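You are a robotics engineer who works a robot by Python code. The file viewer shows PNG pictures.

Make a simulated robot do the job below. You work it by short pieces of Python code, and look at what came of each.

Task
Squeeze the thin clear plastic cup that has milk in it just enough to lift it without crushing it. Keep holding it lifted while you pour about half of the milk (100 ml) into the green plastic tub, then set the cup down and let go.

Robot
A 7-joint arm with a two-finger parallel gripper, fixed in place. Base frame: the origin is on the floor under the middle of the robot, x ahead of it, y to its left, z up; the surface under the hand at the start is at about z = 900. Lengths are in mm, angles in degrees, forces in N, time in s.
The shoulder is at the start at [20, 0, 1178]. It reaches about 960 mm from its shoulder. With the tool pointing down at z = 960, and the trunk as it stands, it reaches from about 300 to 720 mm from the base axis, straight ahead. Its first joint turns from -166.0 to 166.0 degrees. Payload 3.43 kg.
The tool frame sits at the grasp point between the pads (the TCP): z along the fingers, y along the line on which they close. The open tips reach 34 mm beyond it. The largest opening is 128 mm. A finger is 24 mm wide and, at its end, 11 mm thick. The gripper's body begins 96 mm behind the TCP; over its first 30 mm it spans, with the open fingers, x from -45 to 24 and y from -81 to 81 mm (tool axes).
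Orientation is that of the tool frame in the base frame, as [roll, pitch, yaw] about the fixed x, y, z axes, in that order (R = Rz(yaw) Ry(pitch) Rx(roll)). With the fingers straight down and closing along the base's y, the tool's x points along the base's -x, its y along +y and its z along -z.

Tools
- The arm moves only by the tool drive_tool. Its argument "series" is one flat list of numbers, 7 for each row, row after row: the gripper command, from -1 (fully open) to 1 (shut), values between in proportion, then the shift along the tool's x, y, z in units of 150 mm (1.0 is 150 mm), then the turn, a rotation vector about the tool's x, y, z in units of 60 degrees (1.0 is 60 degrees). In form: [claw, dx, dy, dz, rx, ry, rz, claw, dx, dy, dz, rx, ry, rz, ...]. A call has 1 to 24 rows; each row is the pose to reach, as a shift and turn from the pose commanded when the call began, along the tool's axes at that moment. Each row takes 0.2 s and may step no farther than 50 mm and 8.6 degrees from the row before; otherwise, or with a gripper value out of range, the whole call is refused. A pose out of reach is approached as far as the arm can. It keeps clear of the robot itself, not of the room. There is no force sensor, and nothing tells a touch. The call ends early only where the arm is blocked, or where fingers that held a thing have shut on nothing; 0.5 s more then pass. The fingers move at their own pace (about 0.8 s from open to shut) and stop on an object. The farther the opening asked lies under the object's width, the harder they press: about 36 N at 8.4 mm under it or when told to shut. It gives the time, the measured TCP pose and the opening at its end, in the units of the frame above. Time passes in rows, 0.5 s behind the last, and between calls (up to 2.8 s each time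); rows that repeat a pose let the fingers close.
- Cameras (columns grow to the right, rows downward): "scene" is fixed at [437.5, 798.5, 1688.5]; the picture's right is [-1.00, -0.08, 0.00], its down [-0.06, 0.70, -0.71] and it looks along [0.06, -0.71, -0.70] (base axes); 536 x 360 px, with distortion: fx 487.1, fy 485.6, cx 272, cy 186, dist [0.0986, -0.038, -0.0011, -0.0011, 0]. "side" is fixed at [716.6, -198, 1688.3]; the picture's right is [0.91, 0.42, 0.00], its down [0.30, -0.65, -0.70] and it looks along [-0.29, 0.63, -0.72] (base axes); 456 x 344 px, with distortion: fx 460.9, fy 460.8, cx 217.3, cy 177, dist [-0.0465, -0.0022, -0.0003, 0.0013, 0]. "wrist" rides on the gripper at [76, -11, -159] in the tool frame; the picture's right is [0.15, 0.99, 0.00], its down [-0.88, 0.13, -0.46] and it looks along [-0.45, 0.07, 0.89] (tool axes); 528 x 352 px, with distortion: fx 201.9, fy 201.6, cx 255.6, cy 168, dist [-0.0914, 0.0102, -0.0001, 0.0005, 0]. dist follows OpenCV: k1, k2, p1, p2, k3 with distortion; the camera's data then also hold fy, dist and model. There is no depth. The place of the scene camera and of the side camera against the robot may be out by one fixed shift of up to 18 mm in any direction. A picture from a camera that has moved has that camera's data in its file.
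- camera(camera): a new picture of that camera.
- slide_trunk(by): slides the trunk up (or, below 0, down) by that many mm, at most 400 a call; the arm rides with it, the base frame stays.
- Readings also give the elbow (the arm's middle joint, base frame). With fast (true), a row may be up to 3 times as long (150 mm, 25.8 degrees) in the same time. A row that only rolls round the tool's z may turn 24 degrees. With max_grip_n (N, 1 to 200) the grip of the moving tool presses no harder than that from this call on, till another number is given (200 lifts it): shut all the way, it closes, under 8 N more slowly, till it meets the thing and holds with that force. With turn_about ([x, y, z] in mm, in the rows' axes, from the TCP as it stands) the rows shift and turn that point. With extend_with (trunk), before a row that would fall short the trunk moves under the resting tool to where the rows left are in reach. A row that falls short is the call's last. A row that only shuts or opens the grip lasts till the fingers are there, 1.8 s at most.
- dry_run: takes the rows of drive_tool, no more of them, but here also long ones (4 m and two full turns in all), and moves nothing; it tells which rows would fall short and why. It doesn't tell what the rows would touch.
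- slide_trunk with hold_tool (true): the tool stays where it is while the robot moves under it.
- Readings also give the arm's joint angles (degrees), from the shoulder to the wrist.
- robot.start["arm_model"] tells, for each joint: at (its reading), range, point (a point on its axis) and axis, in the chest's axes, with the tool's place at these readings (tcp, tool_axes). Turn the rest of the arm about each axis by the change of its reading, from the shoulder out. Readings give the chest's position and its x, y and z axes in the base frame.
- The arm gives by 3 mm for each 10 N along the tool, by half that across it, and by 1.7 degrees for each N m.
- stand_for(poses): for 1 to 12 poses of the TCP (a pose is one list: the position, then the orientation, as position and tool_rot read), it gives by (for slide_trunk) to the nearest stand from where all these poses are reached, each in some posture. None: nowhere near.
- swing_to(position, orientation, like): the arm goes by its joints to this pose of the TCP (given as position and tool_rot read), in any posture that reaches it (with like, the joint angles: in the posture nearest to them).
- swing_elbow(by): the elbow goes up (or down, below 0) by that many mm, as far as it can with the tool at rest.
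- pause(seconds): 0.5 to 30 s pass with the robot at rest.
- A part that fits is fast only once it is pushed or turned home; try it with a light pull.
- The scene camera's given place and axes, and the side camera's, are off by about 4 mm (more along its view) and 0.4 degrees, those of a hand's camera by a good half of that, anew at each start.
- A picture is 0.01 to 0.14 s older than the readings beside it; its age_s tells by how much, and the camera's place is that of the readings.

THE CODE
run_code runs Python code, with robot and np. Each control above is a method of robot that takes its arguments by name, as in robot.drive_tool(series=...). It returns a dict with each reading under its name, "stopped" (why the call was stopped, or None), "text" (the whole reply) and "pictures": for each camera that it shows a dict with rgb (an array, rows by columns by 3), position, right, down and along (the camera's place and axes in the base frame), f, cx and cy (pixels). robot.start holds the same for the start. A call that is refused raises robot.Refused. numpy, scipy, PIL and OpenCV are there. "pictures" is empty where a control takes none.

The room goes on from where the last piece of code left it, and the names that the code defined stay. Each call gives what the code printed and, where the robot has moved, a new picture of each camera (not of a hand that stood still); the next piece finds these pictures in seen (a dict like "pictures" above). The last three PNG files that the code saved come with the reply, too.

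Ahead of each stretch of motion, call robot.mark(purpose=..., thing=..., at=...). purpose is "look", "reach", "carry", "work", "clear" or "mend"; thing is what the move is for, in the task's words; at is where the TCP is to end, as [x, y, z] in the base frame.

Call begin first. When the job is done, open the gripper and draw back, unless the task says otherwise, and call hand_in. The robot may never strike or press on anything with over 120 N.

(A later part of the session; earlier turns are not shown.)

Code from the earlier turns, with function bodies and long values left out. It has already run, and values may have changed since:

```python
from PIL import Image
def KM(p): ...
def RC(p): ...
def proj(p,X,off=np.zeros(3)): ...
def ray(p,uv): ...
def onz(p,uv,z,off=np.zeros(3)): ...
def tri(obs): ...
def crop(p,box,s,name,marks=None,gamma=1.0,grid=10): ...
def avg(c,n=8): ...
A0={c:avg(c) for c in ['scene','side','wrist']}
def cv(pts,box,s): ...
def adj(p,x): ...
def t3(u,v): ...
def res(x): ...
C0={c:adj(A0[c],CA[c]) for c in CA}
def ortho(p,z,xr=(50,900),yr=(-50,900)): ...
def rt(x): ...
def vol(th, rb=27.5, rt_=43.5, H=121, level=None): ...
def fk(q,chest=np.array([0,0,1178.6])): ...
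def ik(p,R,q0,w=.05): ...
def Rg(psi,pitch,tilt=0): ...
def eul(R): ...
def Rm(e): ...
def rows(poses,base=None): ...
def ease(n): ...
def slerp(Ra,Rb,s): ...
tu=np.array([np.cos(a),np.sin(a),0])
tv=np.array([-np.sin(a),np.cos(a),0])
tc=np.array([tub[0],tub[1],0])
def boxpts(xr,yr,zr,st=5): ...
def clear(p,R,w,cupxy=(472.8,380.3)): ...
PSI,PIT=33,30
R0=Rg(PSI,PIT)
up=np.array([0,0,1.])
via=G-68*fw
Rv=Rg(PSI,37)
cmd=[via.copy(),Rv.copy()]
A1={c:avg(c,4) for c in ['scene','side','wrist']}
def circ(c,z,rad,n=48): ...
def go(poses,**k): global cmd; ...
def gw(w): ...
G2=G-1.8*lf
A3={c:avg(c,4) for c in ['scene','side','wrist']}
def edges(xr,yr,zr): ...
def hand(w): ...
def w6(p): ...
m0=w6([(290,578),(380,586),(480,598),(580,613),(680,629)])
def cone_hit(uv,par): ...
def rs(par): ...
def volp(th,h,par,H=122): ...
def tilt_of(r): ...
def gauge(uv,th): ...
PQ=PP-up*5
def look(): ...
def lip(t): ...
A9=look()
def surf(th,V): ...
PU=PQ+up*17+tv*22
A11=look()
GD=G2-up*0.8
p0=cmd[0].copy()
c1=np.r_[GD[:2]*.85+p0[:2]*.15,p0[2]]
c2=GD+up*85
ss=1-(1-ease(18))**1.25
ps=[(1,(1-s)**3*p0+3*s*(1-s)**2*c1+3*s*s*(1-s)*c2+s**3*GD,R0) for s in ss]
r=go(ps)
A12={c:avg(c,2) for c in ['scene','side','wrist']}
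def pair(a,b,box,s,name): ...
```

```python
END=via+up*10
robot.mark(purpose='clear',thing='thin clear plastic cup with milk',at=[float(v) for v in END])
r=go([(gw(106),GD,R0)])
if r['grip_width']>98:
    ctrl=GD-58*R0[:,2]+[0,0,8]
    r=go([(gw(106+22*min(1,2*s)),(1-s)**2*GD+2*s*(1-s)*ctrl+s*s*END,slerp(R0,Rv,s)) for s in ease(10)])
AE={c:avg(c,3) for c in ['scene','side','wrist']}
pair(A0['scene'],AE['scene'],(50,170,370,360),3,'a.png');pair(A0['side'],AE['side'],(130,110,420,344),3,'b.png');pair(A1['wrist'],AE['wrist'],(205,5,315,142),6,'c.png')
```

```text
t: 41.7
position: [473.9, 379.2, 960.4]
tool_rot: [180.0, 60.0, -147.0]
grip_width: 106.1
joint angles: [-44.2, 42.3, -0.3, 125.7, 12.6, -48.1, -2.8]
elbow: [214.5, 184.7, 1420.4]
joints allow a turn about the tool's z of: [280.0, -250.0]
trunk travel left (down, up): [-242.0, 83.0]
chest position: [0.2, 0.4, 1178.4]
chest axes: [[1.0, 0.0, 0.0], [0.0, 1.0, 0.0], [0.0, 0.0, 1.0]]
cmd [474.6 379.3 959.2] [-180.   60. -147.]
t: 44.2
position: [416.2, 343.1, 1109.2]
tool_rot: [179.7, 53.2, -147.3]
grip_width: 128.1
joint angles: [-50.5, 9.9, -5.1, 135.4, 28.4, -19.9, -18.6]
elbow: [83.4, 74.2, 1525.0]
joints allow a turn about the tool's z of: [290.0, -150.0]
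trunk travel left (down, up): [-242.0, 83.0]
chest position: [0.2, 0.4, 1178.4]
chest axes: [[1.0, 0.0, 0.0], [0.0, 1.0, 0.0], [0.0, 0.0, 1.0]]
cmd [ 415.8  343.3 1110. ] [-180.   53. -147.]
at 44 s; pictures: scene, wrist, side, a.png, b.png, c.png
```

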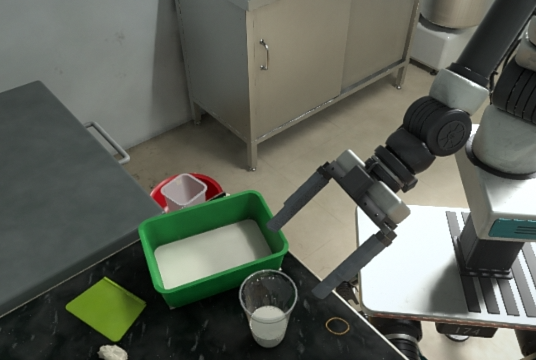

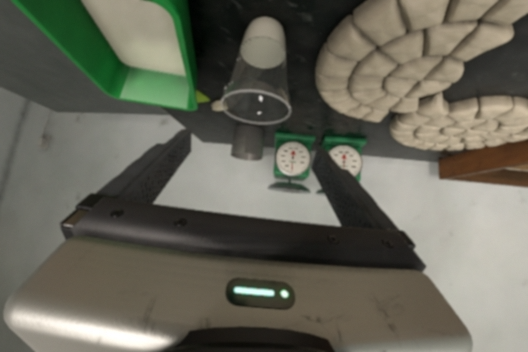

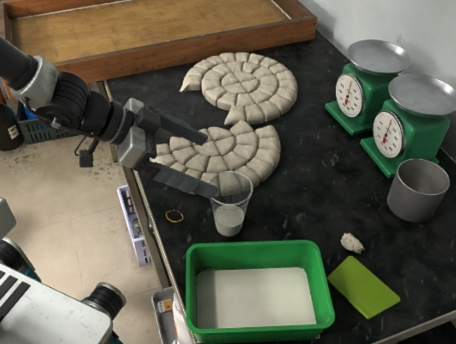

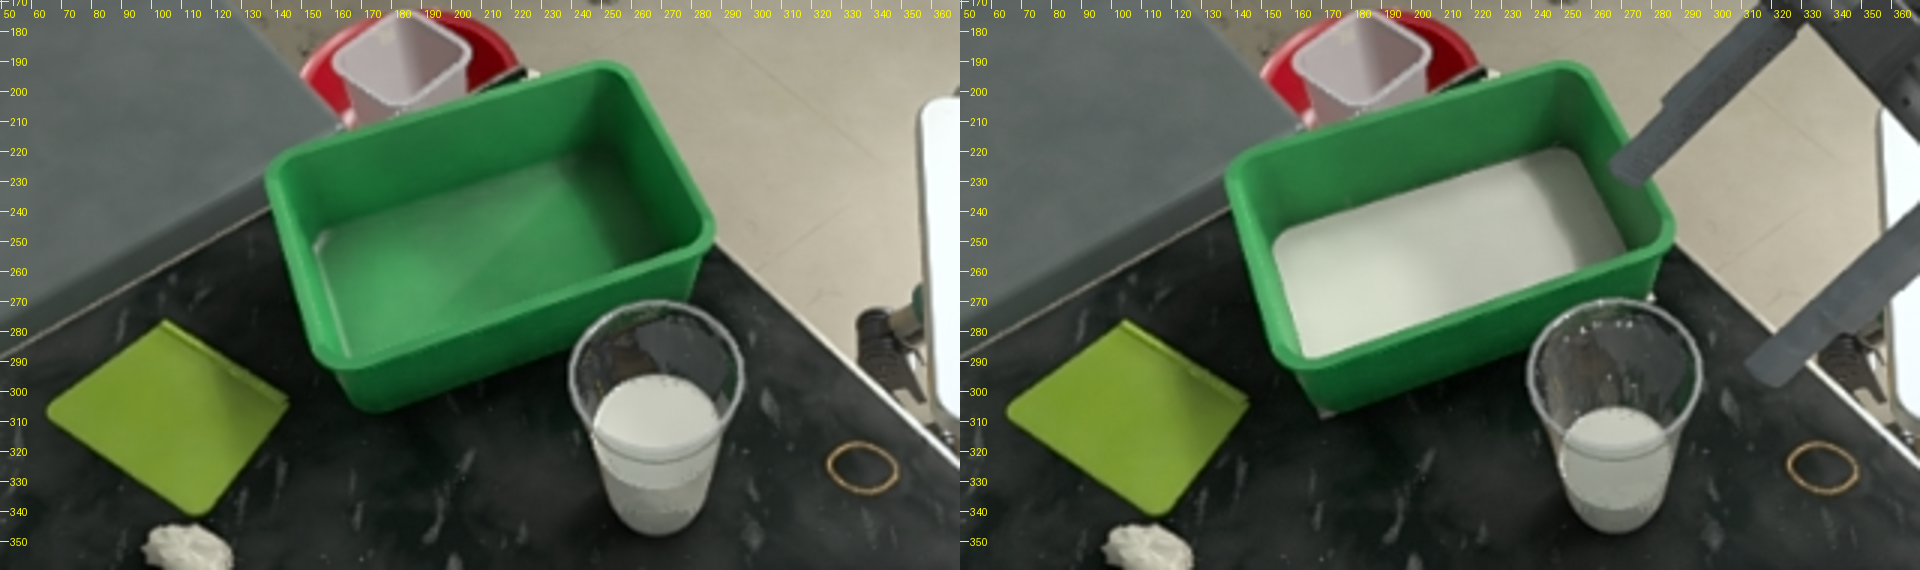

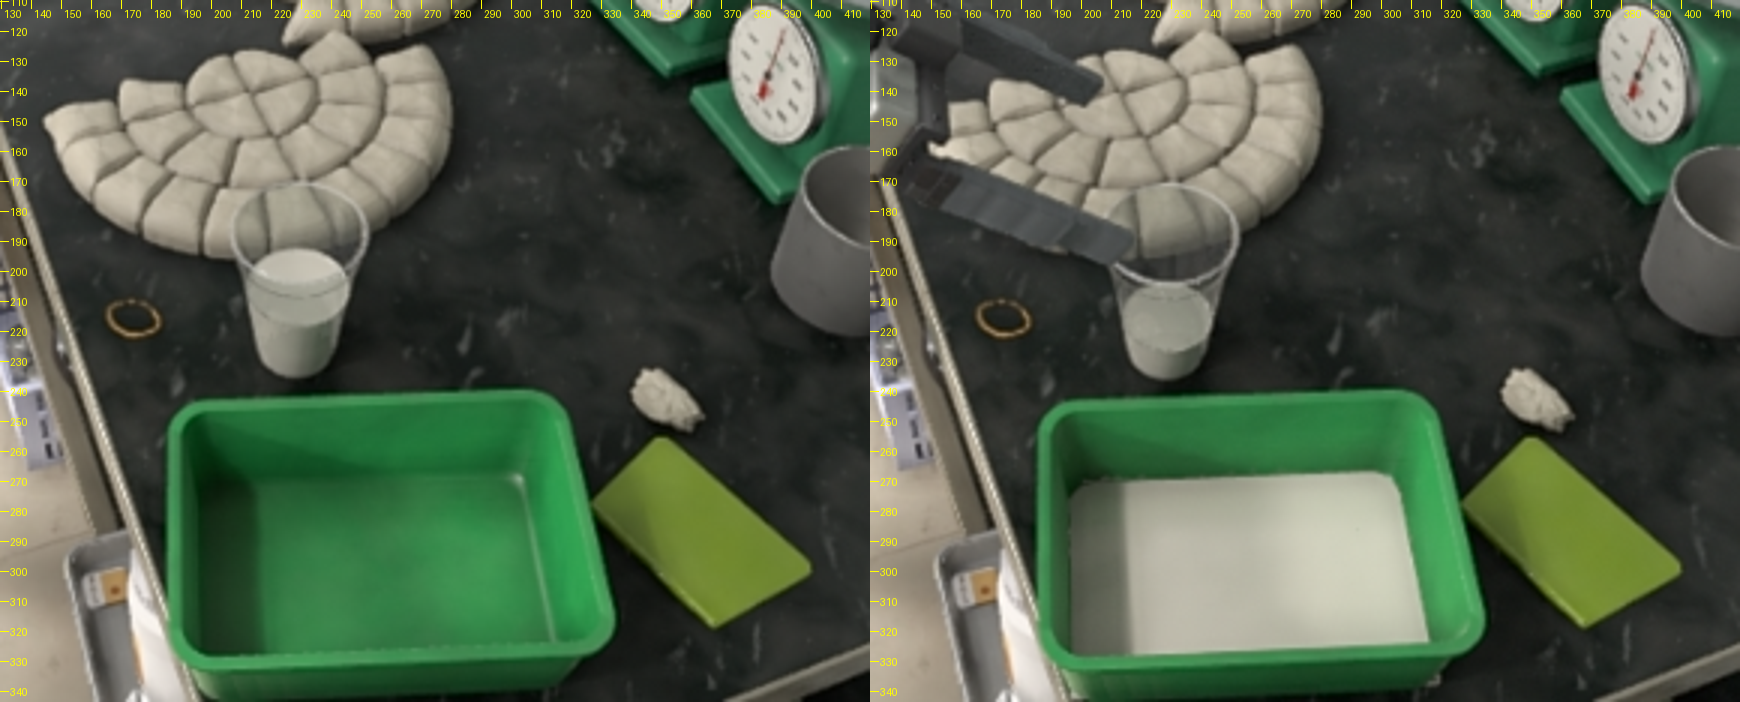

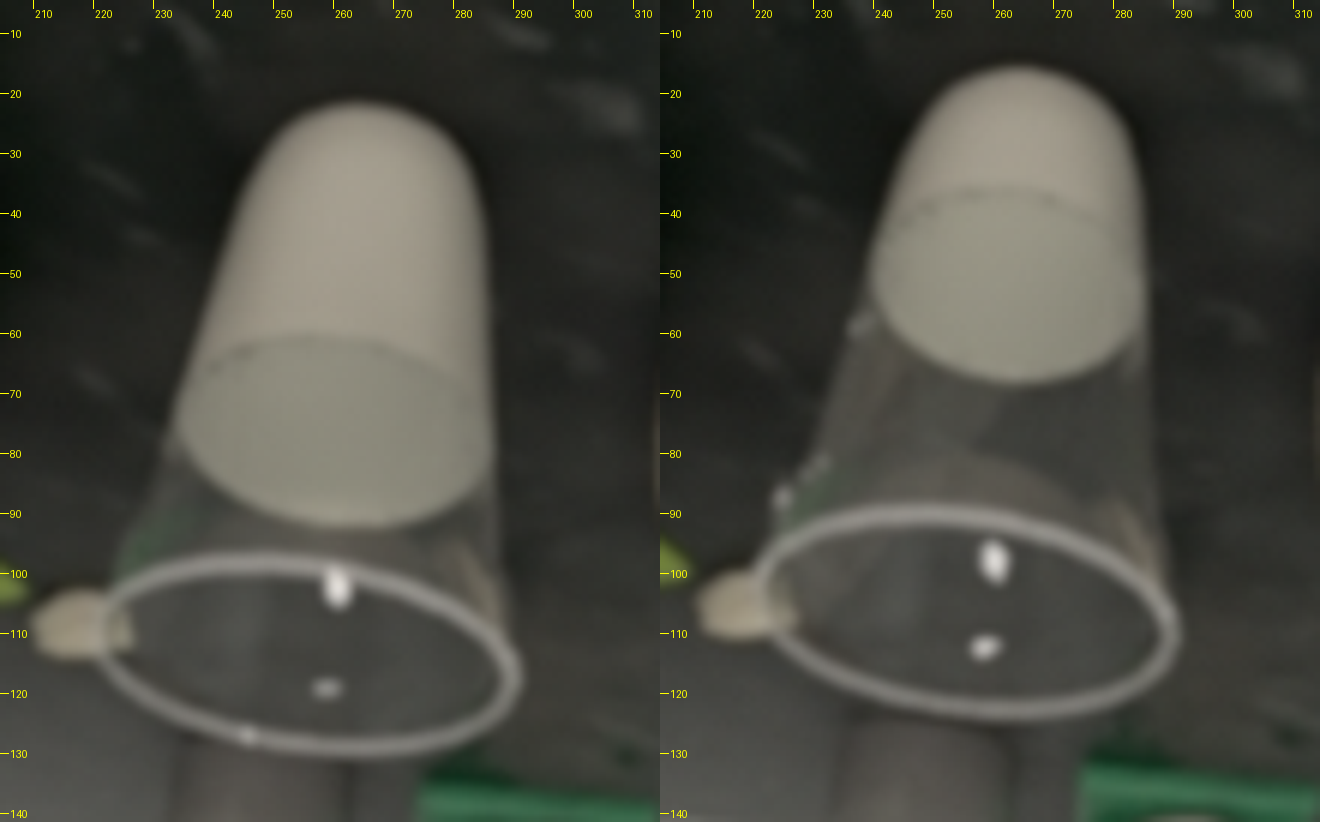

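Request:
hand_in()

```text
Handed in.
```

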